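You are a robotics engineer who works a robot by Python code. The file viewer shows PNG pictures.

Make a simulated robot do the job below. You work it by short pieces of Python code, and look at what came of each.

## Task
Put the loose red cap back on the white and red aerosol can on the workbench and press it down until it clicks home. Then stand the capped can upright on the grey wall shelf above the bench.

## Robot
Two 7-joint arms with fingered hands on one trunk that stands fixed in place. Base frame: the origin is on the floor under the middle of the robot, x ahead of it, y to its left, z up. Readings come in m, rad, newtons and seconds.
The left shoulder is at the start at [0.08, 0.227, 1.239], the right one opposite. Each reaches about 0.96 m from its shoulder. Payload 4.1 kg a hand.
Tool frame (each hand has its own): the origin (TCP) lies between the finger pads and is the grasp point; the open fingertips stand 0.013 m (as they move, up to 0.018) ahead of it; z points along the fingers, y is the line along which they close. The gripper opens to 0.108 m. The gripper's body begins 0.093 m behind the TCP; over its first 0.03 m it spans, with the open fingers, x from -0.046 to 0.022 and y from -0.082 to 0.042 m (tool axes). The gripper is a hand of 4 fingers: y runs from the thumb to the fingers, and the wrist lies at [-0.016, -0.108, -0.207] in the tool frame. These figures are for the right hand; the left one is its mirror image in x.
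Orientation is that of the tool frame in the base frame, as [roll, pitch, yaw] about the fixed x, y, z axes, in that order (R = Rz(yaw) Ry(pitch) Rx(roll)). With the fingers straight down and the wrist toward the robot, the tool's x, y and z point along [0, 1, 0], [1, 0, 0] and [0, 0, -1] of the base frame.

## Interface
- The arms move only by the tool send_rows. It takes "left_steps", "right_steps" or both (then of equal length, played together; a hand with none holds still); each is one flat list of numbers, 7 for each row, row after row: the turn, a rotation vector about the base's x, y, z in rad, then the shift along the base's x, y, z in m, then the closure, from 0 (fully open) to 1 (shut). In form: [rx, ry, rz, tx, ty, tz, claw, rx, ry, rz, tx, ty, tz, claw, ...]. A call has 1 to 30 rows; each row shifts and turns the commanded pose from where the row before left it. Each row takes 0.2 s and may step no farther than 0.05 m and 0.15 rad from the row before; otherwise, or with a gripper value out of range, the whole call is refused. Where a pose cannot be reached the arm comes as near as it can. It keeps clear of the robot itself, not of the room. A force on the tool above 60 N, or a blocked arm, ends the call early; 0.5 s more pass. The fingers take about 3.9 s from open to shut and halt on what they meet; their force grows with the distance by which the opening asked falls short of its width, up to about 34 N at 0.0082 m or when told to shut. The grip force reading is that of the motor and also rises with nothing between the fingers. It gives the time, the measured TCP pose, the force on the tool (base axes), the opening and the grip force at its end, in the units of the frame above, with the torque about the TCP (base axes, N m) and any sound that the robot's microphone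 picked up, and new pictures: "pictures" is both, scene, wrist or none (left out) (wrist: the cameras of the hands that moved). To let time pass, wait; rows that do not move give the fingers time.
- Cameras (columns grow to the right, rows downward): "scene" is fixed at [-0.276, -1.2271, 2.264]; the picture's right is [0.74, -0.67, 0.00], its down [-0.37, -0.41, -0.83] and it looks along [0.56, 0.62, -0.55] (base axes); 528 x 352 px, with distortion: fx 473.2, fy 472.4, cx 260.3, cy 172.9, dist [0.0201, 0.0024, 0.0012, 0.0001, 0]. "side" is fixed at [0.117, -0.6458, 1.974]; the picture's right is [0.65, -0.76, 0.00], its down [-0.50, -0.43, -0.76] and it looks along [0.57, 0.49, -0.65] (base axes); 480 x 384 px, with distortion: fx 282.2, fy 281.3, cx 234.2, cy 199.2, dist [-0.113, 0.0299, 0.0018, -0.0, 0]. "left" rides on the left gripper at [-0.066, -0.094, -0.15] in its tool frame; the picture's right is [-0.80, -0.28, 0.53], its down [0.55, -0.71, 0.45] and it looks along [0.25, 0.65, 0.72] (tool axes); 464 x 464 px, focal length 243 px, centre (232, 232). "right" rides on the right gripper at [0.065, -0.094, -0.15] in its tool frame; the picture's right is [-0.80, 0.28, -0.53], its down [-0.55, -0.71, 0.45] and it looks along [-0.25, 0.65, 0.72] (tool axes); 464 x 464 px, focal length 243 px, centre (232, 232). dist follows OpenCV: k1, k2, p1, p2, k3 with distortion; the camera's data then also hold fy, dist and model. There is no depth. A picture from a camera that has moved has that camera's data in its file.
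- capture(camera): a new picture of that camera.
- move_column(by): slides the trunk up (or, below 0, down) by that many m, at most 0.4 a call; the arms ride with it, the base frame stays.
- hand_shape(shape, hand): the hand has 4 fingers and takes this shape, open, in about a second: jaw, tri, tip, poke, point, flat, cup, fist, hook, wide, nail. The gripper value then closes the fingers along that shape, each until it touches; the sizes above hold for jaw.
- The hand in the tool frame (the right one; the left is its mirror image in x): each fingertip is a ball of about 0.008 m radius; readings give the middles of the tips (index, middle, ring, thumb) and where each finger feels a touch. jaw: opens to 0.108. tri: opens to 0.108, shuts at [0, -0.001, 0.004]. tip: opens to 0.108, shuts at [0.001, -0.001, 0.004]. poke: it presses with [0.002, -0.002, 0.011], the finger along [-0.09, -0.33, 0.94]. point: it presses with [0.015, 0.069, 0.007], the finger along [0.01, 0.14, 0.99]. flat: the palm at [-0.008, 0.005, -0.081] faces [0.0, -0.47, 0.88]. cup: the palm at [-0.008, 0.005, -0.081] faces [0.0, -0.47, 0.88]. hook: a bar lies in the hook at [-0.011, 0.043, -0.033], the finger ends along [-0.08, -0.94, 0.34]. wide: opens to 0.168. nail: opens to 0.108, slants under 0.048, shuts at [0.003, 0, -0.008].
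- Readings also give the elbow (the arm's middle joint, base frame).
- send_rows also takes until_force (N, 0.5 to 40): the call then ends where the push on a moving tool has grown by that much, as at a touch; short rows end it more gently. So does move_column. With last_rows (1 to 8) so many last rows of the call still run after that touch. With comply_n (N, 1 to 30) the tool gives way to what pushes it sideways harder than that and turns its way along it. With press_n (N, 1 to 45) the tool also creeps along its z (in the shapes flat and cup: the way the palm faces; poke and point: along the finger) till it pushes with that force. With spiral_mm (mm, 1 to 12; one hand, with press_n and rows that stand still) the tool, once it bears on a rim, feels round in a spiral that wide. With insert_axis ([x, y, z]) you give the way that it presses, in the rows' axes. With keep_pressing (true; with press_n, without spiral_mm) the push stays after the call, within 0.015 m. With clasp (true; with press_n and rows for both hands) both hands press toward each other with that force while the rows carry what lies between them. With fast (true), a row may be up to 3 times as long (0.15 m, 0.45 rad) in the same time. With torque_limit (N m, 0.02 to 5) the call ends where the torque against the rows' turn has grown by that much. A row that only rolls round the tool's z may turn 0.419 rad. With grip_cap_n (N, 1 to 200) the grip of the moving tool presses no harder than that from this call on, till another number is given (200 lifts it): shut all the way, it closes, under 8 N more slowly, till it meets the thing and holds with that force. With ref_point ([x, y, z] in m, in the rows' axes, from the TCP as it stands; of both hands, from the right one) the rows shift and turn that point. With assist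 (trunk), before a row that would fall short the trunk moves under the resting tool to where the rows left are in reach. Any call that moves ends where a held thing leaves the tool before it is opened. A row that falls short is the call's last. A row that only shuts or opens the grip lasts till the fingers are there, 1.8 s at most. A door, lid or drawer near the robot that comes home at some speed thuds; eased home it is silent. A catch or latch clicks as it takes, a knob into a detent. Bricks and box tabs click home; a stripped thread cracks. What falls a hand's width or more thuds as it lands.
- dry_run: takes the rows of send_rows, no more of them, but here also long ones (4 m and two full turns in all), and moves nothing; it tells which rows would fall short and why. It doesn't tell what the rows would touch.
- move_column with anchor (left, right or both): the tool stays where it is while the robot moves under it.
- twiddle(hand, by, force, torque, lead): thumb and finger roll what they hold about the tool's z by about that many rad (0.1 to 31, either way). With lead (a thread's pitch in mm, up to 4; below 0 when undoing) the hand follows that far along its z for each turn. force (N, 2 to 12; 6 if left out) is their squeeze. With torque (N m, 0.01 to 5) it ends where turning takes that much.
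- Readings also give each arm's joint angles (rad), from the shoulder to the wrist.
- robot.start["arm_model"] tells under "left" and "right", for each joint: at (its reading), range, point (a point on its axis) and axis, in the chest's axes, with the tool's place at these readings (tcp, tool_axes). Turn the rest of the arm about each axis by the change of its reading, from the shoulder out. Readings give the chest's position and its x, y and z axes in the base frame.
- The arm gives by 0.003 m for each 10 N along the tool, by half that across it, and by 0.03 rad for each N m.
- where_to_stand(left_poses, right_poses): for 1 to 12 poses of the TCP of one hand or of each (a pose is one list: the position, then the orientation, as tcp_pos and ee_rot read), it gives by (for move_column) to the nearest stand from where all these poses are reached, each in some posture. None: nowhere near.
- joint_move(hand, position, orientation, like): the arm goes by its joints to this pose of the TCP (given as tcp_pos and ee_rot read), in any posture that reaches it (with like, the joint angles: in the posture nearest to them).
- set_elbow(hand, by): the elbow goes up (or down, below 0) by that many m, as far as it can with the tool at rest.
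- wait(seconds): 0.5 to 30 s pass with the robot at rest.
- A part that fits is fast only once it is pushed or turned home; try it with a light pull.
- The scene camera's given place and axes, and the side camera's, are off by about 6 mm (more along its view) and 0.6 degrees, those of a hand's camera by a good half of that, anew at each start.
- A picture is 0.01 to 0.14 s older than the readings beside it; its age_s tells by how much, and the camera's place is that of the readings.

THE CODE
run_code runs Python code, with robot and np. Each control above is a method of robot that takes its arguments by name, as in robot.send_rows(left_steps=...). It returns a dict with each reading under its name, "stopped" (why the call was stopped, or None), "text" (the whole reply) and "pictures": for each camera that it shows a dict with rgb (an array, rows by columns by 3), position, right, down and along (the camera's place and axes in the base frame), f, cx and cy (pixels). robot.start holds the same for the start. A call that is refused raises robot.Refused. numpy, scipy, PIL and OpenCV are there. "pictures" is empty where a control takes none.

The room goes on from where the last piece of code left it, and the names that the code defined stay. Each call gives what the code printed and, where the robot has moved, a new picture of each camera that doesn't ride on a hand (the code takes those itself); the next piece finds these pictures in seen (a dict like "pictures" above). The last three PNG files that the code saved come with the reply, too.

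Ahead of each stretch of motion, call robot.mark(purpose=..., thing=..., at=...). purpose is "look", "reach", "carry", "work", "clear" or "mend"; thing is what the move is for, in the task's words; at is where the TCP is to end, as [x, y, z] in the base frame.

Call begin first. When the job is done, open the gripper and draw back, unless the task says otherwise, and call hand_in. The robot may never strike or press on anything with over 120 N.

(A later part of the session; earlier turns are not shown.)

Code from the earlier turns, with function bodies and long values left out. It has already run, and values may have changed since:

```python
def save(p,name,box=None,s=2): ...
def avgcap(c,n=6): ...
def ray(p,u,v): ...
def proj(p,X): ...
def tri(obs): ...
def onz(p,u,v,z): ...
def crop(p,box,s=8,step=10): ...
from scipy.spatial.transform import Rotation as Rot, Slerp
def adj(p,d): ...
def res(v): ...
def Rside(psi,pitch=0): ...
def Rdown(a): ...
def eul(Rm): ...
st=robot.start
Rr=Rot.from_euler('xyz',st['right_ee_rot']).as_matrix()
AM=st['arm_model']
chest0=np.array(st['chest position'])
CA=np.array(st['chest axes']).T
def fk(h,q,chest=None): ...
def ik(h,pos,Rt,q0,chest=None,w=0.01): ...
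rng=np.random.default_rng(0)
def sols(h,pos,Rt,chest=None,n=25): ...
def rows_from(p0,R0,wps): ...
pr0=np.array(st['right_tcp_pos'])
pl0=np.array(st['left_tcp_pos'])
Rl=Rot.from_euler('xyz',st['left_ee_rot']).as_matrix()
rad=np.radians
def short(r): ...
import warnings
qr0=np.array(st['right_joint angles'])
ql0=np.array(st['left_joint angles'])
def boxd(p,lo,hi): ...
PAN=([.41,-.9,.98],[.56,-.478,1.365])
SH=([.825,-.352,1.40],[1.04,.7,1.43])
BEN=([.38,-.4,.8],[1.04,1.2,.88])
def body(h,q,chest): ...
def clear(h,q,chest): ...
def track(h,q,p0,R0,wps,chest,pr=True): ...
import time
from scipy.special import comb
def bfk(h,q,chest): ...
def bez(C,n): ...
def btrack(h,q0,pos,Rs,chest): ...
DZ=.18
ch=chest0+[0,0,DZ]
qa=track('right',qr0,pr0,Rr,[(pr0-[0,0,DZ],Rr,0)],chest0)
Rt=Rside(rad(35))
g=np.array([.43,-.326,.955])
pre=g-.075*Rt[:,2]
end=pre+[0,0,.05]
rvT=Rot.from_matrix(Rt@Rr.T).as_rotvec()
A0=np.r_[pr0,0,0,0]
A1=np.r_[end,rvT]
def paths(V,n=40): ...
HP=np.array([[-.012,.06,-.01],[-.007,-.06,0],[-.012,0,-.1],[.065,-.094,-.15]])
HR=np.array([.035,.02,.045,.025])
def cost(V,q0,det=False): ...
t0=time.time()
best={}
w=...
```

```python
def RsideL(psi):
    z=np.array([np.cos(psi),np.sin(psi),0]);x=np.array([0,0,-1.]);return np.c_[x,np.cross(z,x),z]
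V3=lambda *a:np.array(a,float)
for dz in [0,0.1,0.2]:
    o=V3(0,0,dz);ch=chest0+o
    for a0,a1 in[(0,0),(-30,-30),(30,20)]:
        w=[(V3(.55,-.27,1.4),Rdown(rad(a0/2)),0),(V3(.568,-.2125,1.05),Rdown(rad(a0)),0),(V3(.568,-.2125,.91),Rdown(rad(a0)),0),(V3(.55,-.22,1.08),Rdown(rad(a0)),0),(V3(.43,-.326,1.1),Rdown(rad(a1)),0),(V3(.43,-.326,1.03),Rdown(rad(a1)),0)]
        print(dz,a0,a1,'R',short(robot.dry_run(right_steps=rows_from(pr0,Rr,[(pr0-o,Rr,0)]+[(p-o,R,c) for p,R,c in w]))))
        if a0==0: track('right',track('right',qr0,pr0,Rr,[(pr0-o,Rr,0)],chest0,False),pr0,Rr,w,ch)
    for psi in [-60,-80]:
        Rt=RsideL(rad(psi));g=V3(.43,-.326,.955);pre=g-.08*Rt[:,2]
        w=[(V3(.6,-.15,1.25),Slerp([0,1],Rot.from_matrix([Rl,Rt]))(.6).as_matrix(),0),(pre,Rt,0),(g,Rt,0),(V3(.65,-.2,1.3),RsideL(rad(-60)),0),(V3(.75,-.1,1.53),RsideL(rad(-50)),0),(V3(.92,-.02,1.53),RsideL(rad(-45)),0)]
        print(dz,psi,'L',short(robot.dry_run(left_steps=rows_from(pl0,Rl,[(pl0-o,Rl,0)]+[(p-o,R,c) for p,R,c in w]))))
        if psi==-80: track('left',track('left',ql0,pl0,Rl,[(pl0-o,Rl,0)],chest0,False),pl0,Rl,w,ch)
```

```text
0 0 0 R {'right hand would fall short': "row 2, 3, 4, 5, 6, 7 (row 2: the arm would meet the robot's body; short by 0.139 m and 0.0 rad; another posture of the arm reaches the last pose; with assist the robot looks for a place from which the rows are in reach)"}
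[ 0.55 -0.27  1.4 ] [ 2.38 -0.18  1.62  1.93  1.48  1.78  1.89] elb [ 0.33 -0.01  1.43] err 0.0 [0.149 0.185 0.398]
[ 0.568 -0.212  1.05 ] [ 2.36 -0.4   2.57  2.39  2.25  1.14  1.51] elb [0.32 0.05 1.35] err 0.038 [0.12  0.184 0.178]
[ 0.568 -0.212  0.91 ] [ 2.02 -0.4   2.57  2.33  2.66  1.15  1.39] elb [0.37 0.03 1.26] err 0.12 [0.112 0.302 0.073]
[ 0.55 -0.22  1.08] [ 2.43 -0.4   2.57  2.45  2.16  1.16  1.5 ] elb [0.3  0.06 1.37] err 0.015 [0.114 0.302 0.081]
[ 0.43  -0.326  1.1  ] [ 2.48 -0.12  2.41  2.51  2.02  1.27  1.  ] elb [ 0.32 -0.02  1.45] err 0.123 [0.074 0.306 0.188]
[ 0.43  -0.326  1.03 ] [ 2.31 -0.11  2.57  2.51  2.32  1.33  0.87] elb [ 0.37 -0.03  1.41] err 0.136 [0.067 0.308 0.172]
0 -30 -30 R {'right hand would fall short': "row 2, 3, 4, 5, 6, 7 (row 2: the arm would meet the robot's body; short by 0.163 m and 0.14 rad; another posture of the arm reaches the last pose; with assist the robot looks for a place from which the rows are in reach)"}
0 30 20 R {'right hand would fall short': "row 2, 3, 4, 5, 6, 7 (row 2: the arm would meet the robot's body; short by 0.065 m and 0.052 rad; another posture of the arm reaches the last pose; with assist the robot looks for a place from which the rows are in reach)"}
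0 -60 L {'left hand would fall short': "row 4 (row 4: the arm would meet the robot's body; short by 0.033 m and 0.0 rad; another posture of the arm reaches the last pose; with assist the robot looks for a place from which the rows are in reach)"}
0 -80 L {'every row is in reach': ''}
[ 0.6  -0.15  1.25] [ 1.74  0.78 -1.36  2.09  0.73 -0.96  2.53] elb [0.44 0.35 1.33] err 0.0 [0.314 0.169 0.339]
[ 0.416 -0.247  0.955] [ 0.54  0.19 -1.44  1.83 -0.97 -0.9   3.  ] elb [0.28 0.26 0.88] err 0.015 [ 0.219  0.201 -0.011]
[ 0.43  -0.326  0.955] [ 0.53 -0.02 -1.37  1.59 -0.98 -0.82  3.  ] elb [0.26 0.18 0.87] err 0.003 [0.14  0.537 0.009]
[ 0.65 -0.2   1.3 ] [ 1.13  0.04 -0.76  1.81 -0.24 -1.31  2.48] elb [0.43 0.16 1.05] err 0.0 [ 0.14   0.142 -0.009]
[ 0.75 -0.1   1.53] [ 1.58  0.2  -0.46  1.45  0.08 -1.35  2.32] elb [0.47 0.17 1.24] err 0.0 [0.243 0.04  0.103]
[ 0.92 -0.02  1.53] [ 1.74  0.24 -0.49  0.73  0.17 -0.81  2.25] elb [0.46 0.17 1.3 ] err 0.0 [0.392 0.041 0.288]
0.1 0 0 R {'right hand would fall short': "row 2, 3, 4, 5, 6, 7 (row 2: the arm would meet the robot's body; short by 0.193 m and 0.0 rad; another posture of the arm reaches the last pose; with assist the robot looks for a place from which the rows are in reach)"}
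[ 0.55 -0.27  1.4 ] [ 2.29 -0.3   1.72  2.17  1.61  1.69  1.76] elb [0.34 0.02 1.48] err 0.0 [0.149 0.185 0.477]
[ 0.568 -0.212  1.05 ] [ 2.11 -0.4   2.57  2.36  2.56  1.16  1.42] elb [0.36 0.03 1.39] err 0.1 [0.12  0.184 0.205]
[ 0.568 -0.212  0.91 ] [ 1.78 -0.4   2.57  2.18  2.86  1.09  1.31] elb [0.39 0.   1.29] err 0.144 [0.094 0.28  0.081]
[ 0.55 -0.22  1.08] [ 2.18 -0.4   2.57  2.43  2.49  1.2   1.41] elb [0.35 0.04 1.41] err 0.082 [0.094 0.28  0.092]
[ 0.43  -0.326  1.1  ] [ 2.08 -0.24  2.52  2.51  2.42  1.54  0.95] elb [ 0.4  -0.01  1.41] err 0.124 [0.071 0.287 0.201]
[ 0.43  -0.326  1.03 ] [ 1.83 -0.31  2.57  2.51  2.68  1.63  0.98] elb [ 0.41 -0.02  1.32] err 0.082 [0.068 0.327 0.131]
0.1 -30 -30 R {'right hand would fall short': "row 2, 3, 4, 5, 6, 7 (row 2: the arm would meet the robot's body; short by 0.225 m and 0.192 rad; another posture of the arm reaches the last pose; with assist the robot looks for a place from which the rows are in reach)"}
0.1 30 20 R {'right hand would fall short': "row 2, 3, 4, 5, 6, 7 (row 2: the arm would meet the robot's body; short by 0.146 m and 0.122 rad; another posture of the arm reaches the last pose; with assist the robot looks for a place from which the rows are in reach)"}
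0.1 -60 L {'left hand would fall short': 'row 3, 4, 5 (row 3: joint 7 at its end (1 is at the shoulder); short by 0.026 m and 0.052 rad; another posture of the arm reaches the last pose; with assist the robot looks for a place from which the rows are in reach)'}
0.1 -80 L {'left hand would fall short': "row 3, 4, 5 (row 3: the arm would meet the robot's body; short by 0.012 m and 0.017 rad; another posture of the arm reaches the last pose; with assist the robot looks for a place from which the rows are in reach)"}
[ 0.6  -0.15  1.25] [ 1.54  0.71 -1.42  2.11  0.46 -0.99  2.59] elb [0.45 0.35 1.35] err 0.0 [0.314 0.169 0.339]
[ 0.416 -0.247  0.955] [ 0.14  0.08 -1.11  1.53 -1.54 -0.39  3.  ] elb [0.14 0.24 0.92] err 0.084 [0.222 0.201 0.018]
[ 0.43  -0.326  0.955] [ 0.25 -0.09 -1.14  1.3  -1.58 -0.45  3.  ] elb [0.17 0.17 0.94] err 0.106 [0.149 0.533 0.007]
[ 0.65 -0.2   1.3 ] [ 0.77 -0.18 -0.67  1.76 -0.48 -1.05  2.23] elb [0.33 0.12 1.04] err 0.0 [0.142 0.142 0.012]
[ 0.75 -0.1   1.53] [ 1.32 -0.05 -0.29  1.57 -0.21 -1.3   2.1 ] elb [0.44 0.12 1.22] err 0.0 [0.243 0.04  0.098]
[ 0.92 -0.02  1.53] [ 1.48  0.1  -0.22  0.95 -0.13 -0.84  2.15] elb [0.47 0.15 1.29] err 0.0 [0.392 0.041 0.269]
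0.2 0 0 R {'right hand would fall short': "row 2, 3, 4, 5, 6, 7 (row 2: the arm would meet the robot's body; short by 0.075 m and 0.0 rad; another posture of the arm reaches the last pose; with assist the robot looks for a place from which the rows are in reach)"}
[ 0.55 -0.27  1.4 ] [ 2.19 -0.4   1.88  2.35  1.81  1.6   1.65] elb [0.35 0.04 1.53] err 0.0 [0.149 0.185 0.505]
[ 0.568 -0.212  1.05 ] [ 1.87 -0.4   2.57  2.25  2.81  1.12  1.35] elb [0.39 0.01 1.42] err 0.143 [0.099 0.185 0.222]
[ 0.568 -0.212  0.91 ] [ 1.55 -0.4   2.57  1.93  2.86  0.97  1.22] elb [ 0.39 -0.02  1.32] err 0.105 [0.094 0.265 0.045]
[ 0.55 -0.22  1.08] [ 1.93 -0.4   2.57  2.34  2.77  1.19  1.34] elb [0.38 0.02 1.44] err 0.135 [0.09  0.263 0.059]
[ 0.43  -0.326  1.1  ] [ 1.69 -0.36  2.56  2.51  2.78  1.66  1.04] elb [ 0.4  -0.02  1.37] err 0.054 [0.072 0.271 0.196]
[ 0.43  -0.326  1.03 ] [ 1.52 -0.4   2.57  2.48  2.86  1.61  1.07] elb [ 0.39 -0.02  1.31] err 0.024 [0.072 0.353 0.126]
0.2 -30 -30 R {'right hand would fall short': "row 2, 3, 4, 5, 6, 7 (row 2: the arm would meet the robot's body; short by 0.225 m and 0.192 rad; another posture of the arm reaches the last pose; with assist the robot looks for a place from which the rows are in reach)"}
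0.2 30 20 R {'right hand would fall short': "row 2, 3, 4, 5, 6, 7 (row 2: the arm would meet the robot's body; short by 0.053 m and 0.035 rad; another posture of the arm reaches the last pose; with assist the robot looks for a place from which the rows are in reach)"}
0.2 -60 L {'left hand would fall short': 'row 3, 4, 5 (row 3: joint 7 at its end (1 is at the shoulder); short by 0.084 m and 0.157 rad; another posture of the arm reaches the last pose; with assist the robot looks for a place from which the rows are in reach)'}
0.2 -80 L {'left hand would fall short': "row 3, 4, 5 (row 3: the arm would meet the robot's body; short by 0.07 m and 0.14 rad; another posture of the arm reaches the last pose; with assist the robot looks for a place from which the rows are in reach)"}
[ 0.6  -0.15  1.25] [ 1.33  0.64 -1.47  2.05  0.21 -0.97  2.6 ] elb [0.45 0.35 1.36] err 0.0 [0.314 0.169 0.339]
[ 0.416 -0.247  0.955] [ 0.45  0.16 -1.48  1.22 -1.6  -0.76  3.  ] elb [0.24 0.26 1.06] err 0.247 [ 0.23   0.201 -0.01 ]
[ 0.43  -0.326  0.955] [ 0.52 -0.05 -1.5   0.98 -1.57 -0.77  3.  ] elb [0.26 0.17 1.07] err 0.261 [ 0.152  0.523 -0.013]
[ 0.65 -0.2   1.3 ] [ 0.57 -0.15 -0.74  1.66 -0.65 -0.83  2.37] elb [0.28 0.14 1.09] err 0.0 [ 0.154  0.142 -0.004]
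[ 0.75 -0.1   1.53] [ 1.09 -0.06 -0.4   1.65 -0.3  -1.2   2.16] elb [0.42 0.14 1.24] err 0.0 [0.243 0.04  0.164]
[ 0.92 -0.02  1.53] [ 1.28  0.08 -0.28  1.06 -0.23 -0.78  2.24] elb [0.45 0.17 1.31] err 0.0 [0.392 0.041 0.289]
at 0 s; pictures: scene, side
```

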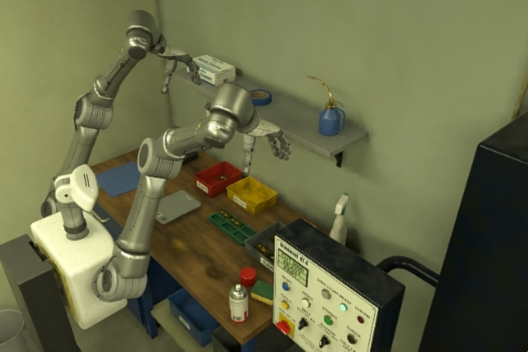

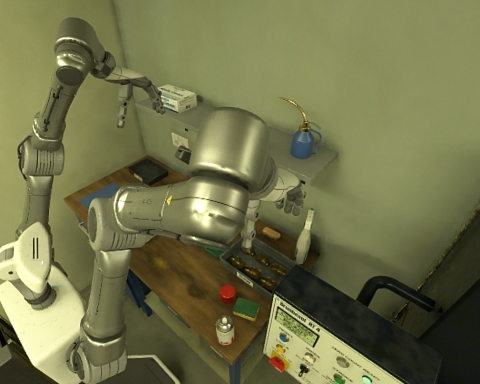

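```python
def cost2(V,q0,det=False):
    d=cost(V,q0,True);Qs=d[7]
    c=d[0]+2*np.maximum(0,Qs[:,-1,0]+.2)
    return (c,)+d[1:] if det else c
DZ=.15;ch=chest0+[0,0,DZ];o=V3(0,0,DZ)
qa=track('right',qr0,pr0,Rr,[(pr0-o,Rr,0)],chest0)
Rt=Rside(rad(35));g=V3(.43,-.326,.955);pre=g-.075*Rt[:,2];end=pre+[0,0,.05]
rvT=Rot.from_matrix(Rt@Rr.T).as_rotvec();A1=np.r_[end,rvT]
for nm,q0,ps in[('free',qr0,pr0+o),('anch',qa,pr0)]:
    t0=time.time();A0=np.r_[ps,0,0,0]
    mu=np.array([np.r_[.4,-.55,ps[2]+.05,rvT*.7],np.r_[.75,-.2,1.55,rvT],np.r_[.4,-.33,1.2,rvT]]).ravel();sg=np.tile([.15,.15,.15,.7,.7,.7],3)
    for it in range(50):
        V=mu+sg*rng.standard_normal((200,18));V[0]=mu;c=cost2(V,q0);i=np.argsort(c)[:25];sg=.6*sg+.4*np.sqrt(((V[i]-mu)**2).mean(0));mu=V[i].mean(0)
        if time.time()-t0>25:break
    best[nm]=V[i[0]];d=cost2(V[i[:1]],q0,True);print(it,nm,d[:7]);print(np.c_[d[8][0],d[7][0],d[9][0,:,3]][::3].round(2))
    pos,Rs,_=paths(best[nm][None],20)
    w=[(p-o,R,0) for p,R in zip(pos[0],Rs[0])]+[(pre-o,Rt,0),(g-o,Rt,0),(np.array([.65,-.2,1.3])-o,Rt,0),(np.array([.75,-.1,1.53])-o,Rt,0),(np.array([.92,-.02,1.53])-o,Rt,0)]
    print(short(robot.dry_run(right_steps=rows_from(pr0,Rr,w))))
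```

```text
[ 0.423 -0.451  1.458] [2.52 0.25 1.5  1.82 1.22 1.82 1.54] elb [ 0.3  -0.15  1.54] err 0.0 [0.079 0.332 0.401]
49 free (array([7.704]), array([0.8192]), array([1.9173]), array([0.0212]), array([0.036]), array([0.]), array([-0.2044]))
[[ 0.42 -0.45  1.76  2.65  0.47  1.44  1.18  1.25  2.01  1.92  0.25 -0.22  1.73]
 [ 0.39 -0.46  1.68  2.64  0.43  1.47  1.6   1.2   2.    1.75  0.26 -0.2   1.73]
 [ 0.37 -0.47  1.63  2.65  0.45  1.5   1.8   1.18  1.99  1.67  0.26 -0.21  1.73]
 [ 0.36 -0.47  1.59  2.65  0.48  1.52  1.91  1.17  1.98  1.61  0.25 -0.23  1.73]
 [ 0.35 -0.47  1.56  2.64  0.5   1.54  2.    1.17  1.97  1.57  0.26 -0.23  1.73]
 [ 0.34 -0.47  1.53  2.63  0.53  1.55  2.08  1.16  1.95  1.51  0.26 -0.24  1.73]
 [ 0.33 -0.47  1.5   2.62  0.57  1.57  2.17  1.14  1.92  1.44  0.26 -0.26  1.73]
 [ 0.32 -0.46  1.45  2.6   0.64  1.6   2.28  1.12  1.88  1.34  0.26 -0.29  1.72]
 [ 0.3  -0.46  1.38  2.56  0.78  1.65  2.38  1.11  1.82  1.21  0.26 -0.34  1.71]
 [ 0.29 -0.45  1.31  2.5   0.99  1.76  2.46  1.14  1.74  1.06  0.25 -0.42  1.68]
 [ 0.28 -0.44  1.23  2.41  1.28  1.95  2.48  1.22  1.63  0.94  0.22 -0.51  1.61]
 [ 0.28 -0.42  1.14  2.34  1.67  2.22  2.44  1.32  1.44  0.87  0.14 -0.58  1.52]
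 [ 0.31 -0.4   1.06  2.41  2.15  2.4   2.34  1.41  1.16  0.81  0.02 -0.61  1.39]
 [ 0.37 -0.37  1.    2.62  2.57  2.42  2.22  1.58  1.05  0.65 -0.03 -0.57  1.24]]
{'right hand would fall short': 'row 22, 23, 24, 25 (row 22: joint 1, 2 at its end (1 is at the shoulder); short by 0.071 m and 0.0 rad; another posture of the arm reaches the last pose; with assist the robot looks for a place from which the rows are in reach)'}
49 anch (array([7.7725]), array([0.681]), array([1.8741]), array([0.021]), array([0.036]), array([0.]), array([-0.147]))
[[ 0.42 -0.45  1.61  2.52  0.25  1.5   1.82  1.22  1.82  1.54  0.3  -0.15  1.69]
 [ 0.35 -0.46  1.5   2.56  0.4   1.53  2.17  1.17  1.82  1.37  0.29 -0.2   1.71]
 [ 0.32 -0.47  1.42  2.56  0.61  1.58  2.34  1.15  1.81  1.23  0.28 -0.28  1.72]
 [ 0.3  -0.47  1.36  2.54  0.82  1.66  2.41  1.16  1.8   1.14  0.26 -0.36  1.7 ]
 [ 0.29 -0.47  1.32  2.5   0.98  1.76  2.44  1.19  1.77  1.08  0.25 -0.42  1.68]
 [ 0.3  -0.46  1.28  2.47  1.11  1.86  2.45  1.23  1.73  1.04  0.24 -0.46  1.65]
 [ 0.3  -0.46  1.25  2.43  1.21  1.96  2.46  1.27  1.69  1.    0.23 -0.49  1.63]
 [ 0.3  -0.45  1.22  2.4   1.31  2.04  2.46  1.29  1.64  0.95  0.22 -0.52  1.6 ]
 [ 0.3  -0.44  1.19  2.37  1.42  2.12  2.45  1.32  1.58  0.9   0.2  -0.54  1.58]
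 [ 0.29 -0.43  1.16  2.33  1.55  2.2   2.44  1.34  1.5   0.84  0.17 -0.57  1.55]
 [ 0.29 -0.43  1.13  2.31  1.73  2.3   2.42  1.37  1.4   0.8   0.12 -0.59  1.5 ]
 [ 0.3  -0.41  1.09  2.34  1.98  2.38  2.39  1.4   1.26  0.76  0.06 -0.61  1.44]
 [ 0.32 -0.39  1.05  2.45  2.27  2.42  2.32  1.47  1.12  0.71 -0.01 -0.6   1.35]
 [ 0.37 -0.37  1.    2.62  2.57  2.42  2.22  1.58  1.06  0.65 -0.03 -0.57  1.24]]
{'right hand would fall short': 'row 22, 23, 24, 25 (row 22: joint 1, 2 at its end (1 is at the shoulder); short by 0.071 m and 0.0 rad; another posture of the arm reaches the last pose; with assist the robot looks for a place from which the rows are in reach)'}
at 0 s; pictures: scene, side
```

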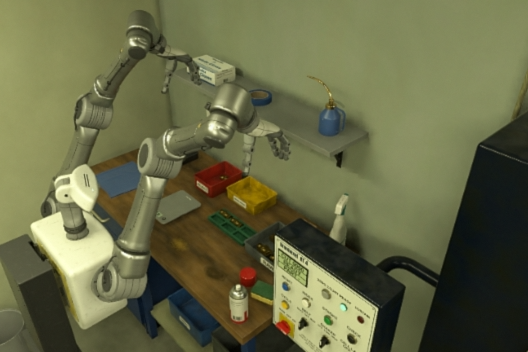

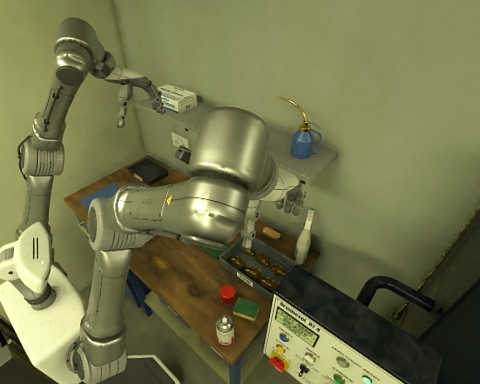

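```python
PAN=([.44,-.9,.98],[.56,-.478,1.365])
def cost3(V,q0,det=False):
    pos,Rs,B=paths(V);Qs,PT,E=btrack('right',q0,pos,Rs,ch);lo,hi=np.array(AM['right']['range']).T
    Lp=np.linalg.norm(np.diff(pos,axis=1),axis=2).sum(1);Lr=np.linalg.norm(np.diff(B[...,3:],axis=1),axis=2).sum(1)
    hp=pos[:,:,None]+np.einsum('nkij,mj->nkmi',Rs,HP)
    arm=np.stack([PT[:,:,3],(PT[:,:,3]+PT[:,:,5])/2,PT[:,:,5],PT[:,:,6]],2)
    allp=np.concatenate([hp,arm],2);rr=np.r_[HR,[.07]*4]
    cp=(boxd(allp,*PAN)-rr)[:,:-4].min((1,2));cc=(boxd(allp,[.43,-.326,.88],[.43,-.326,1.02])-.033-rr).min((1,2));cs=(boxd(allp,*SH)-rr).min((1,2))
    marg=np.minimum(Qs-lo,hi-Qs)[:,3:].min((1,2));elb=PT[:,:,3,1].max(1)
    c=Lp+.12*Lr+.03*np.linalg.norm(np.diff(Qs,axis=1),axis=2).sum(1)+10*(np.maximum(0,.06-cp)+np.maximum(0,.025-cc)+np.maximum(0,.08-cs))+5*np.maximum(0,.12-marg)+20*np.maximum(0,E.max(1)-.008)+10*np.maximum(0,elb+.15)+4*np.maximum(0,Qs[:,-1,0]+.2)
    return (c,Lp,Lr,cp,cc,marg,elb,Qs,pos,PT) if det else c
A0=np.r_[pr0+o,0,0,0]
q1,e=ik('right',V3(.66,-.26,1.5),Rt,np.array([.9,.3,-.2,2.1,0,-1.3,2.1]),ch)
ini=[np.r_[fk('right',qr0+(q1-qr0)*t,ch)[0],Rot.from_matrix(fk('right',qr0+(q1-qr0)*t,ch)[1]@Rr.T).as_rotvec()] for t in np.linspace(0,1,24)]
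ini+=list(bez(np.array([ini[-1],np.r_[.66,-.26,1.25,rvT],A1]),13)[1:]);ini=np.array(ini)
Bm=bez(np.eye(6),len(ini));C=np.linalg.lstsq(Bm[:,1:-1],ini-np.outer(Bm[:,0],A0)-np.outer(Bm[:,-1],A1),rcond=None)[0]
mu=C.ravel();sc=np.tile([.04,.04,.04,.15,.15,.15],4);print(cost3(mu[None],qr0,True)[:7])
Cv=np.diag(sc**2);t0=time.time()
for it in range(150):
    V=rng.multivariate_normal(mu,Cv,160);V[0]=mu;c=cost3(V,qr0);i=np.argsort(c)[:25];Dv=V[i]-mu;Cv=.75*Cv+.25*Dv.T@Dv/25*1.2;mu=V[i].mean(0)
    if time.time()-t0>50:break
best['free']=V[i[0]];d=cost3(V[i[:1]],qr0,True);print(it,d[:7]);print(np.c_[d[8][0],d[7][0],d[9][0,:,3],d[9][0,:,5]][::3].round(2))
pos,Rs,_=paths(best['free'][None],20)
w=[(p-o,R,0) for p,R in zip(pos[0],Rs[0])]+[(pre-o,Rt,0),(g-o,Rt,0),(np.array([.65,-.2,1.3])-o,Rt,0),(np.array([.75,-.1,1.53])-o,Rt,0),(np.array([.92,-.02,1.53])-o,Rt,0)]
print(short(robot.dry_run(right_steps=rows_from(pr0,Rr,w))))
```

```text
(array([38.9425]), array([1.9824]), array([8.2055]), array([0.0244]), array([0.0256]), array([0.]), array([-0.0412]))
149 (array([13.7592]), array([0.8267]), array([6.8978]), array([0.0616]), array([0.025]), array([0.]), array([-0.1504]))
[[ 0.42 -0.45  1.76  2.65  0.47  1.44  1.18  1.25  2.01  1.92  0.25 -0.22  1.73  0.32 -0.47  1.97]
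 [ 0.45 -0.4   1.7   2.68  0.5   1.73  1.42  1.23  2.01  2.53  0.25 -0.23  1.73  0.35 -0.53  1.87]
 [ 0.45 -0.39  1.64  2.67  0.37  1.72  1.8   1.22  1.94  2.52  0.25 -0.18  1.73  0.32 -0.52  1.79]
 [ 0.43 -0.39  1.58  2.66  0.3   1.69  2.05  1.22  1.82  2.37  0.26 -0.16  1.72  0.28 -0.5   1.73]
 [ 0.41 -0.4   1.55  2.67  0.32  1.71  2.21  1.27  1.78  2.25  0.26 -0.16  1.72  0.26 -0.5   1.68]
 [ 0.41 -0.39  1.53  2.67  0.41  1.79  2.31  1.34  1.83  2.26  0.26 -0.2   1.73  0.25 -0.52  1.62]
 [ 0.43 -0.38  1.51  2.65  0.49  1.91  2.43  1.47  1.89  2.42  0.26 -0.23  1.73  0.24 -0.52  1.55]
 [ 0.44 -0.37  1.49  2.62  0.5   2.06  2.51  1.69  1.91  2.71  0.28 -0.24  1.72  0.25 -0.51  1.51]
 [ 0.45 -0.37  1.45  2.65  0.41  2.26  2.51  2.01  1.78  3.    0.28 -0.2   1.71  0.29 -0.47  1.51]
 [ 0.45 -0.37  1.38  2.97  0.44  2.57  2.51  2.53  1.18  3.    0.2  -0.17  1.75  0.31 -0.41  1.53]
 [ 0.43 -0.38  1.29  2.97  0.75  2.57  2.51  2.86  0.6   3.    0.16 -0.28  1.76  0.27 -0.45  1.48]
 [ 0.4  -0.39  1.17  2.69  0.72  2.57  2.51  2.86  0.72  3.    0.24 -0.31  1.73  0.27 -0.47  1.43]
 [ 0.37 -0.4   1.06  1.93  0.23  2.57  2.51  2.86  1.44  2.91  0.45 -0.24  1.52  0.28 -0.46  1.33]
 [ 0.37 -0.37  1.    1.05  0.27  2.57  2.35  2.86  2.01  1.93  0.4  -0.24  1.14  0.17 -0.49  1.13]]
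{'right hand would fall short': 'row 11, 12, 13, 14, 15, 16, 17, 18, 19, 20, 21, 22, 23, 24, 25 (row 11: joint 1, 4 at its end (1 is at the shoulder); short by 0.01 m and 0.157 rad; another posture of the arm reaches the last pose; with assist the robot looks for a place from which the rows are in reach)'}
at 0 s; pictures: scene, side
```

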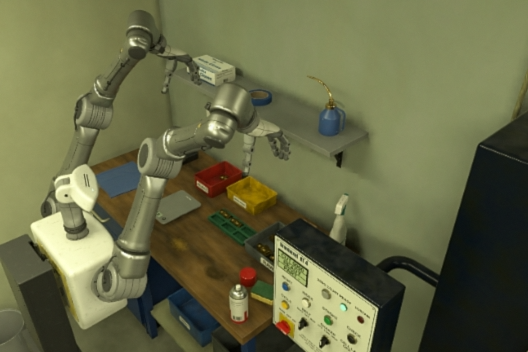

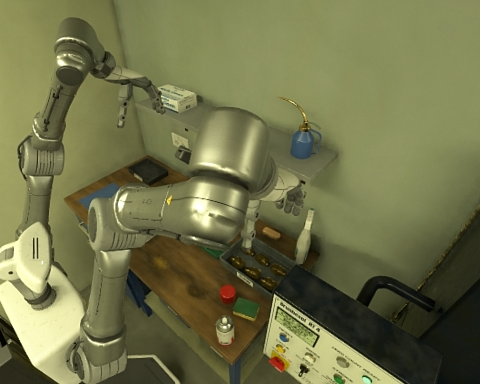

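```python
def plan4(V,q0,ch):
    N=len(V);n1=16;n2=24;q1=V[:,:7]
    qs=q0+(q1-q0)[:,None]*np.linspace(0,1,n1)[None,:,None]
    p,T,pts,_=bfk('right',qs.reshape(-1,7),ch);p=p.reshape(N,n1,3);T=Rot.from_matrix(T).as_matrix().reshape(N,n1,3,3);pts=pts.reshape(N,n1,7,3)
    pos=bez(np.stack([p[:,-1],V[:,7:10],np.tile(end,(N,1))],1),n2)
    rv=Rot.from_matrix(Rt@T[:,-1].transpose(0,2,1)).as_rotvec();s=np.clip(np.linspace(0,1,n2)/.85,0,1)
    Rs=Rot.from_rotvec((rv[:,None]*s[None,:,None]).reshape(-1,3)).as_matrix().reshape(N,n2,3,3)@T[:,-1][:,None]
    q=q1.copy();lo,hi=np.array(AM['right']['range']).T;Qs=[];PT=[];E=[]
    for k in range(n2):
        for _ in range(2):
            pp,TT,pt,axs=bfk('right',q,ch)
            J=np.concatenate([np.cross(axs,pp[:,None]-pt),axs*.3],2).transpose(0,2,1)
            e=np.c_[pos[:,k]-pp,.3*Rot.from_matrix(Rs[:,k]@TT.transpose(0,2,1)).as_rotvec()]
            q=q+(J.transpose(0,2,1)@np.linalg.solve(J@J.transpose(0,2,1)+1e-4*np.eye(6),e[...,None]))[...,0]
        Qs.append(q);PT.append(pt);E.append(np.linalg.norm(e,axis=1))
    return np.concatenate([p,pos],1),np.concatenate([T,Rs],1),np.concatenate([qs,np.stack(Qs,1)],1),np.concatenate([pts,np.stack(PT,1)],1),np.stack(E,1)
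def cost4(V,q0,ch,det=False):
    pos,Rs,Qs,PT,E=plan4(V,q0,ch);lo,hi=np.array(AM['right']['range']).T
    Lp=np.linalg.norm(np.diff(pos,axis=1),axis=2).sum(1);Lr=np.linalg.norm(np.diff(Rs,axis=1),axis=(2,3)).sum(1)/1.414
    hp=pos[:,:,None]+np.einsum('nkij,mj->nkmi',Rs,HP)
    arm=np.stack([PT[:,:,3],(PT[:,:,3]+PT[:,:,5])/2,PT[:,:,5],PT[:,:,6]],2)
    allp=np.concatenate([hp,arm],2);rr=np.r_[HR,[.07]*4]
    cp=(boxd(allp,*PAN)-rr)[:,:-8].min((1,2));cc=(boxd(allp,[.43,-.326,.88],[.43,-.326,1.02])-.033-rr).min((1,2));cs=(boxd(allp,*SH)-rr).min((1,2))
    marg=np.minimum(Qs-lo,hi-Qs)[:,15:].min((1,2));elb=PT[:,15:,3,1].max(1)
    c=Lp+.12*Lr+.03*np.linalg.norm(np.diff(Qs,axis=1),axis=2).sum(1)+10*(np.maximum(0,.075-cp)+np.maximum(0,.03-cc)+np.maximum(0,.08-cs))+5*np.maximum(0,.15-marg)+20*np.maximum(0,E.max(1)-.008)+10*np.maximum(0,elb+.2)+4*np.maximum(0,Qs[:,-1,0]+.2)+10*np.maximum(0,ZMIN-pos[:,15,2])
    return (c,Lp,Lr,cp,cc,marg,elb,Qs,pos,PT,Rs) if det else c
for nm,q0,ZMIN in[('free',qr0,1.46),('anch',qa,1.46),('anch2',qa,1.0)]:
    mu=np.r_[.9,.3,-.2,2.0,.5,0,1.5,.5,-.25,1.3];Cv=np.diag(np.r_[[.25]*7,[.05]*3]**2);t0=time.time()
    for it in range(90):
        V=rng.multivariate_normal(mu,Cv,150);V[0]=mu;c=cost4(V,q0,ch);i=np.argsort(c)[:25];Dv=V[i]-mu;Cv=.7*Cv+.3*Dv.T@Dv/25*1.1;mu=V[i].mean(0)
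        if time.time()-t0>17:break
    best[nm]=V[i[0]];d=cost4(V[i[:1]],q0,ch,True);print(nm,it,d[:7],best[nm]);print(np.c_[d[8][0],d[7][0],d[9][0,:,3],d[10][0,:,:,2]][::3].round(2))
```

```text
free 89 (array([1.6321]), array([0.8558]), array([4.9435]), array([0.075]), array([0.0301]), array([0.1508]), array([-0.2002])) [ 0.9459  0.055   0.1923  2.189   0.7879  1.7169  0.8909  0.2778 -0.3637  1.0409]
[[ 0.42 -0.45  1.76  2.66  0.47  1.43  1.19  1.24  2.01  1.91  0.25 -0.22  1.73  0.   -0.   -1.  ]
 [ 0.42 -0.5   1.67  2.32  0.39  1.18  1.39  1.15  1.95  1.71  0.36 -0.21  1.66 -0.34 -0.16 -0.93]
 [ 0.39 -0.52  1.6   1.97  0.3   0.94  1.59  1.06  1.89  1.5   0.43 -0.21  1.55 -0.65 -0.26 -0.71]
 [ 0.36 -0.49  1.56  1.63  0.22  0.69  1.79  0.97  1.83  1.3   0.47 -0.21  1.41 -0.87 -0.31 -0.39]
 [ 0.35 -0.45  1.52  1.29  0.14  0.44  1.99  0.88  1.78  1.09  0.46 -0.21  1.28 -0.95 -0.32 -0.04]
 [ 0.32 -0.4   1.46  0.95  0.05  0.19  2.19  0.79  1.72  0.89  0.41 -0.21  1.15 -0.89 -0.34  0.3 ]
 [ 0.32 -0.39  1.39  0.59 -0.04  0.05  2.32  0.82  1.61  0.93  0.31 -0.2   1.05 -0.74 -0.37  0.55]
 [ 0.31 -0.39  1.3   0.07 -0.05 -0.15  2.36  0.84  1.5   1.08  0.13 -0.21  0.97 -0.42 -0.34  0.84]
 [ 0.31 -0.38  1.22 -0.29  0.06 -0.27  2.28  0.84  1.41  1.19 -0.02 -0.25  0.98 -0.02 -0.2   0.98]
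 [ 0.31 -0.37  1.15 -0.52  0.21 -0.33  2.19  0.83  1.28  1.23 -0.11 -0.3   1.01  0.37 -0.    0.93]
 [ 0.32 -0.37  1.09 -0.67  0.37 -0.33  2.17  0.86  1.06  1.17 -0.16 -0.35  1.06  0.67  0.23  0.7 ]
 [ 0.33 -0.37  1.05 -0.79  0.5  -0.25  2.24  0.97  0.7   1.02 -0.19 -0.39  1.11  0.83  0.44  0.35]
 [ 0.35 -0.37  1.02 -0.84  0.4   0.02  2.36  1.22  0.1   0.74 -0.21 -0.37  1.11  0.82  0.57 -0.  ]
 [ 0.37 -0.37  1.   -0.77  0.37  0.02  2.31  1.22  0.07  0.72 -0.19 -0.35  1.08  0.82  0.57 -0.  ]]
anch 89 (array([1.5049]), array([0.744]), array([4.9721]), array([0.075]), array([0.0304]), array([0.1501]), array([-0.2002])) [ 0.9607  0.0465  0.1947  2.1907  0.7914  1.6712  1.1399  0.2567 -0.3652  1.0831]
[[ 0.42 -0.45  1.61  2.52  0.25  1.5   1.82  1.22  1.82  1.54  0.3  -0.15  1.69 -0.   -0.   -1.  ]
 [ 0.38 -0.49  1.55  2.21  0.21  1.24  1.89  1.13  1.79  1.46  0.39 -0.15  1.61 -0.32 -0.15 -0.94]
 [ 0.35 -0.5   1.53  1.9   0.17  0.98  1.97  1.05  1.76  1.38  0.45 -0.17  1.5  -0.61 -0.25 -0.75]
 [ 0.32 -0.48  1.52  1.59  0.13  0.72  2.04  0.96  1.73  1.3   0.47 -0.18  1.39 -0.83 -0.29 -0.47]
 [ 0.32 -0.44  1.5   1.27  0.09  0.46  2.12  0.88  1.7   1.22  0.46 -0.2   1.27 -0.95 -0.3  -0.14]
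 [ 0.32 -0.4   1.46  0.96  0.05  0.19  2.19  0.79  1.67  1.14  0.41 -0.21  1.15 -0.94 -0.29  0.2 ]
 [ 0.31 -0.39  1.4   0.61 -0.04  0.07  2.32  0.8   1.55  1.17  0.31 -0.2   1.05 -0.82 -0.3   0.48]
 [ 0.3  -0.38  1.31  0.09 -0.05 -0.12  2.36  0.79  1.44  1.29  0.13 -0.21  0.97 -0.53 -0.25  0.81]
 [ 0.3  -0.38  1.24 -0.29  0.05 -0.23  2.28  0.76  1.36  1.39 -0.02 -0.25  0.98 -0.13 -0.11  0.98]
 [ 0.3  -0.37  1.17 -0.53  0.19 -0.27  2.2   0.72  1.23  1.41 -0.11 -0.29  1.01  0.27  0.08  0.96]
 [ 0.31 -0.37  1.11 -0.7   0.33 -0.27  2.17  0.72  1.01  1.35 -0.17 -0.33  1.06  0.61  0.29  0.74]
 [ 0.32 -0.37  1.07 -0.83  0.42 -0.19  2.25  0.78  0.63  1.21 -0.21 -0.36  1.1   0.8   0.47  0.37]
 [ 0.34 -0.37  1.03 -0.85  0.34  0.01  2.36  0.86  0.08  1.05 -0.22 -0.33  1.1   0.82  0.57 -0.  ]
 [ 0.37 -0.37  1.   -0.77  0.33 -0.01  2.27  0.86  0.08  1.03 -0.19 -0.34  1.07  0.82  0.57 -0.  ]]
anch2 89 (array([1.5405]), array([0.7438]), array([5.3343]), array([0.075]), array([0.03]), array([0.1503]), array([-0.2001])) [ 0.7823 -0.0245  0.3163  2.3385  0.6136  1.5354  1.7458  0.2182 -0.4197  1.3109]
[[ 0.42 -0.45  1.61  2.52  0.25  1.5   1.82  1.22  1.82  1.54  0.3  -0.15  1.69 -0.   -0.   -1.  ]
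 [ 0.38 -0.49  1.53  2.17  0.2   1.26  1.92  1.1   1.76  1.58  0.4  -0.15  1.6  -0.36 -0.06 -0.93]
 [ 0.34 -0.5   1.48  1.83  0.14  1.02  2.03  0.98  1.7   1.62  0.46 -0.17  1.47 -0.65 -0.06 -0.75]
 [ 0.3  -0.48  1.45  1.48  0.09  0.79  2.13  0.86  1.65  1.66  0.47 -0.18  1.34 -0.86 -0.03 -0.52]
 [ 0.27 -0.44  1.42  1.13  0.03  0.55  2.23  0.73  1.59  1.7   0.44 -0.19  1.21 -0.97  0.   -0.26]
 [ 0.25 -0.4   1.39  0.78 -0.02  0.32  2.34  0.61  1.54  1.75  0.36 -0.2   1.1  -1.    0.03 -0.  ]
 [ 0.24 -0.41  1.38  0.53 -0.06  0.26  2.36  0.59  1.41  1.77  0.29 -0.2   1.03 -0.95  0.05  0.3 ]
 [ 0.24 -0.41  1.35  0.15 -0.08  0.19  2.36  0.53  1.26  1.84  0.16 -0.21  0.98 -0.72  0.12  0.68]
 [ 0.25 -0.41  1.31 -0.21 -0.05  0.14  2.32  0.44  1.14  1.91  0.02 -0.22  0.97 -0.35  0.23  0.91]
 [ 0.26 -0.4   1.26 -0.5   0.03  0.11  2.28  0.34  1.01  1.95 -0.09 -0.25  1.    0.09  0.36  0.93]
 [ 0.28 -0.4   1.21 -0.72  0.13  0.1   2.27  0.24  0.81  1.94 -0.17 -0.27  1.05  0.48  0.48  0.74]
 [ 0.3  -0.39  1.15 -0.86  0.22  0.09  2.31  0.13  0.48  1.91 -0.22 -0.29  1.09  0.74  0.55  0.38]
 [ 0.33 -0.38  1.08 -0.88  0.3   0.05  2.35  0.03  0.09  1.88 -0.22 -0.32  1.1   0.82  0.57  0.  ]
 [ 0.37 -0.37  1.   -0.74  0.24 -0.01  2.13  0.02  0.17  1.8  -0.18 -0.3   1.06  0.82  0.57  0.  ]]
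at 0 s; pictures: none, as the robot has not moved
```

```python
def cost5(V,q0,ch,det=False):
    d=cost4(V,q0,ch,True);Rs=d[10]
    c=d[0]+.25*d[2]+3*np.maximum(0,-.25-Rs[:,:,0,2].min(1))
    return (c,)+d[1:] if det else c
for nm,q0,ZMIN,m0 in[('free',qr0,1.46,[1.3,.3,-.2,1.5,1.2,-.5,1.2,.6,-.25,1.2]),('anch',qa,1.46,[1.3,.3,-.2,1.5,1.2,-.5,1.2,.6,-.25,1.2]),('anch2',qa,1.3,[1.3,.6,-1,1.6,2.2,0.5,.5,.6,-.25,1.2]),('anch3',qa,1.3,[1.3,.8,-1.2,1.9,1,-.8,2,.6,-.25,1.2])]:
    mu=np.array(m0);Cv=np.diag(np.r_[[.25]*7,[.05]*3]**2);t0=time.time()
    for it in range(80):
        V=rng.multivariate_normal(mu,Cv,150);V[0]=mu;c=cost5(V,q0,ch);i=np.argsort(c)[:25];Dv=V[i]-mu;Cv=.7*Cv+.3*Dv.T@Dv/25*1.1;mu=V[i].mean(0)
        if time.time()-t0>14:break
    best[nm]=V[i[0]];d=cost5(V[i[:1]],q0,ch,True);print(nm,it,np.ravel(d[:7]),best[nm]);print(np.c_[d[8][0],d[7][0],d[9][0,:,3],d[10][0,:,:,2]][::3].round(2))
```

```text
free 79 [ 3.2278  1.0445  4.5333  0.0751 -0.0021  0.1501 -0.2   ] [ 1.1491  0.0659  0.6569  2.2087  2.3914  1.5112 -0.0126  0.7069 -0.2271  1.203 ]
[[ 0.42 -0.45  1.76  2.66  0.47  1.43  1.19  1.24  2.01  1.91  0.25 -0.22  1.73  0.   -0.   -1.  ]
 [ 0.48 -0.5   1.69  2.36  0.39  1.28  1.4   1.47  1.91  1.52  0.35 -0.21  1.67 -0.   -0.32 -0.95]
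 [ 0.52 -0.54  1.64  2.05  0.31  1.12  1.6   1.7   1.81  1.14  0.42 -0.2   1.57 -0.02 -0.67 -0.74]
 [ 0.55 -0.56  1.61  1.75  0.23  0.97  1.8   1.93  1.71  0.76  0.46 -0.2   1.46  0.01 -0.93 -0.36]
 [ 0.58 -0.55  1.58  1.45  0.15  0.81  2.01  2.16  1.61  0.37  0.47 -0.21  1.33  0.16 -0.98  0.1 ]
 [ 0.6  -0.49  1.55  1.15  0.07  0.66  2.21  2.39  1.51 -0.01  0.44 -0.21  1.22  0.4  -0.78  0.47]
 [ 0.61 -0.44  1.49  0.92 -0.01  0.55  2.29  2.47  1.39 -0.06  0.4  -0.2   1.13  0.49 -0.66  0.57]
 [ 0.62 -0.39  1.41  0.59 -0.03  0.39  2.34  2.58  1.18 -0.13  0.31 -0.22  1.04  0.62 -0.43  0.65]
 [ 0.62 -0.35  1.33  0.29  0.05  0.24  2.36  2.65  0.98 -0.19  0.21 -0.26  0.99  0.73 -0.18  0.66]
 [ 0.6  -0.33  1.25  0.06  0.2   0.13  2.35  2.7   0.8  -0.25  0.12 -0.32  0.98  0.81  0.08  0.58]
 [ 0.56 -0.32  1.18 -0.15  0.38  0.06  2.36  2.71  0.64 -0.31  0.04 -0.38  1.    0.85  0.3   0.42]
 [ 0.51 -0.32  1.12 -0.35  0.56  0.03  2.36  2.68  0.5  -0.37 -0.03 -0.44  1.04  0.85  0.48  0.21]
 [ 0.45 -0.34  1.06 -0.56  0.66  0.05  2.35  2.58  0.32 -0.4  -0.11 -0.46  1.09  0.82  0.57  0.  ]
 [ 0.37 -0.37  1.   -0.77  0.39  0.21  2.26  2.41 -0.09 -0.32 -0.19 -0.37  1.09  0.82  0.57  0.  ]]
anch 79 [ 3.1516  0.9457  4.5746  0.075  -0.0041  0.15   -0.2   ] [ 1.1049  0.0532  0.6567  2.2247  2.4263  1.6644  0.0792  0.7172 -0.2328  1.2044]
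[[ 0.42 -0.45  1.61  2.52  0.25  1.5   1.82  1.22  1.82  1.54  0.3  -0.15  1.69 -0.   -0.   -1.  ]
 [ 0.45 -0.5   1.58  2.24  0.21  1.33  1.9   1.46  1.79  1.25  0.38 -0.15  1.62 -0.01 -0.34 -0.94]
 [ 0.48 -0.54  1.56  1.96  0.17  1.16  1.98  1.7   1.76  0.95  0.44 -0.17  1.52 -0.03 -0.68 -0.73]
 [ 0.51 -0.55  1.55  1.67  0.13  0.99  2.06  1.94  1.73  0.66  0.47 -0.18  1.42  0.   -0.93 -0.37]
 [ 0.56 -0.53  1.54  1.39  0.09  0.82  2.14  2.19  1.69  0.37  0.47 -0.19  1.31  0.17 -0.98  0.02]
 [ 0.61 -0.48  1.49  1.1   0.05  0.66  2.22  2.43  1.66  0.08  0.44 -0.21  1.2   0.47 -0.83  0.31]
 [ 0.63 -0.44  1.44  0.89 -0.01  0.54  2.29  2.5   1.52  0.03  0.39 -0.2   1.13  0.55 -0.71  0.43]
 [ 0.63 -0.39  1.37  0.58 -0.02  0.37  2.33  2.59  1.3  -0.04  0.31 -0.22  1.04  0.67 -0.49  0.56]
 [ 0.63 -0.35  1.3   0.3   0.06  0.21  2.34  2.66  1.09 -0.12  0.22 -0.26  0.99  0.77 -0.23  0.59]
 [ 0.61 -0.33  1.24  0.08  0.22  0.1   2.34  2.7   0.9  -0.19  0.13 -0.32  0.98  0.84  0.03  0.54]
 [ 0.57 -0.32  1.17 -0.13  0.41  0.03  2.35  2.71  0.72 -0.26  0.05 -0.39  1.    0.87  0.27  0.41]
 [ 0.52 -0.32  1.12 -0.33  0.59  0.    2.36  2.66  0.55 -0.31 -0.03 -0.45  1.04  0.86  0.47  0.21]
 [ 0.45 -0.34  1.06 -0.56  0.68  0.03  2.36  2.53  0.35 -0.34 -0.1  -0.47  1.09  0.82  0.57 -0.  ]
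 [ 0.37 -0.37  1.   -0.77  0.39  0.21  2.27  2.32 -0.08 -0.24 -0.19 -0.36  1.09  0.82  0.57 -0.  ]]
anch2 79 [ 3.1516  0.9371  4.5776  0.0751 -0.0047  0.15   -0.2001] [ 1.1255  0.0591  0.6491  2.2449  2.4239  1.7222  0.0862  0.72   -0.2339  1.2013]
[[ 0.42 -0.45  1.61  2.52  0.25  1.5   1.82  1.22  1.82  1.54  0.3  -0.15  1.69 -0.   -0.   -1.  ]
 [ 0.45 -0.5   1.58  2.24  0.21  1.33  1.9   1.46  1.8   1.25  0.38 -0.15  1.62 -0.   -0.33 -0.94]
 [ 0.48 -0.54  1.56  1.96  0.17  1.16  1.99  1.7   1.78  0.96  0.44 -0.17  1.52 -0.02 -0.67 -0.74]
 [ 0.51 -0.55  1.56  1.68  0.14  0.99  2.07  1.94  1.76  0.67  0.47 -0.18  1.42  0.02 -0.92 -0.4 ]
 [ 0.55 -0.53  1.54  1.41  0.1   0.82  2.16  2.18  1.74  0.38  0.47 -0.19  1.31  0.19 -0.98 -0.01]
 [ 0.6  -0.47  1.5   1.13  0.06  0.65  2.24  2.42  1.72  0.09  0.44 -0.21  1.21  0.48 -0.83  0.29]
 [ 0.62 -0.43  1.45  0.91 -0.01  0.54  2.31  2.5   1.58  0.04  0.39 -0.2   1.13  0.56 -0.72  0.41]
 [ 0.63 -0.38  1.37  0.59 -0.02  0.36  2.34  2.6   1.34 -0.03  0.31 -0.22  1.04  0.68 -0.5   0.54]
 [ 0.63 -0.35  1.3   0.31  0.07  0.2   2.35  2.67  1.12 -0.1   0.22 -0.26  1.    0.77 -0.24  0.59]
 [ 0.61 -0.33  1.24  0.08  0.23  0.09  2.35  2.71  0.92 -0.17  0.13 -0.33  0.98  0.84  0.03  0.54]
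 [ 0.57 -0.32  1.17 -0.12  0.42  0.02  2.35  2.71  0.73 -0.24  0.05 -0.4   1.    0.87  0.27  0.41]
 [ 0.52 -0.32  1.11 -0.33  0.6  -0.01  2.36  2.65  0.56 -0.29 -0.03 -0.45  1.05  0.86  0.47  0.21]
 [ 0.45 -0.34  1.06 -0.55  0.69  0.02  2.36  2.51  0.36 -0.32 -0.1  -0.47  1.09  0.82  0.57 -0.  ]
 [ 0.37 -0.37  1.   -0.77  0.38  0.21  2.27  2.29 -0.08 -0.21 -0.19 -0.36  1.09  0.82  0.57 -0.  ]]
anch3 79 [ 3.1521  0.9267  4.582   0.0754 -0.0054  0.15   -0.2001] [ 1.1828  0.085   0.6777  2.207   2.3986  1.8173  0.1373  0.7244 -0.2356  1.2004]
[[ 0.42 -0.45  1.61  2.52  0.25  1.5   1.82  1.22  1.82  1.54  0.3  -0.15  1.69 -0.   -0.   -1.  ]
 [ 0.45 -0.5   1.58  2.25  0.22  1.33  1.89  1.46  1.82  1.26  0.38 -0.15  1.62  0.01 -0.3  -0.95]
 [ 0.48 -0.53  1.56  1.99  0.18  1.17  1.97  1.69  1.82  0.98  0.44 -0.17  1.53  0.   -0.63 -0.78]
 [ 0.51 -0.54  1.55  1.72  0.15  1.01  2.05  1.93  1.82  0.7   0.47 -0.18  1.44  0.04 -0.88 -0.47]
 [ 0.55 -0.52  1.54  1.45  0.12  0.84  2.13  2.16  1.82  0.42  0.47 -0.2   1.33  0.2  -0.97 -0.11]
 [ 0.6  -0.47  1.5   1.18  0.09  0.68  2.21  2.4   1.82  0.14  0.45 -0.21  1.23  0.47 -0.86  0.18]
 [ 0.62 -0.44  1.45  0.96  0.    0.56  2.28  2.48  1.67  0.08  0.41 -0.2   1.15  0.56 -0.77  0.32]
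 [ 0.63 -0.39  1.37  0.64 -0.02  0.38  2.34  2.58  1.43  0.01  0.32 -0.21  1.06  0.68 -0.56  0.48]
 [ 0.63 -0.35  1.3   0.34  0.06  0.21  2.35  2.66  1.19 -0.07  0.23 -0.26  1.    0.78 -0.3   0.55]
 [ 0.61 -0.33  1.24  0.1   0.22  0.09  2.35  2.71  0.97 -0.15  0.14 -0.32  0.98  0.85 -0.02  0.53]
 [ 0.57 -0.32  1.17 -0.11  0.42  0.01  2.35  2.71  0.77 -0.21  0.05 -0.4   1.    0.88  0.24  0.41]
 [ 0.52 -0.32  1.11 -0.32  0.61 -0.02  2.36  2.64  0.58 -0.27 -0.02 -0.46  1.05  0.86  0.46  0.21]
 [ 0.45 -0.34  1.06 -0.55  0.7   0.01  2.36  2.49  0.37 -0.29 -0.1  -0.48  1.1   0.82  0.57  0.  ]
 [ 0.37 -0.37  1.   -0.77  0.38  0.2   2.28  2.25 -0.08 -0.18 -0.19 -0.36  1.09  0.82  0.57  0.  ]]
at 0 s; pictures: none, as the robot has not moved
```

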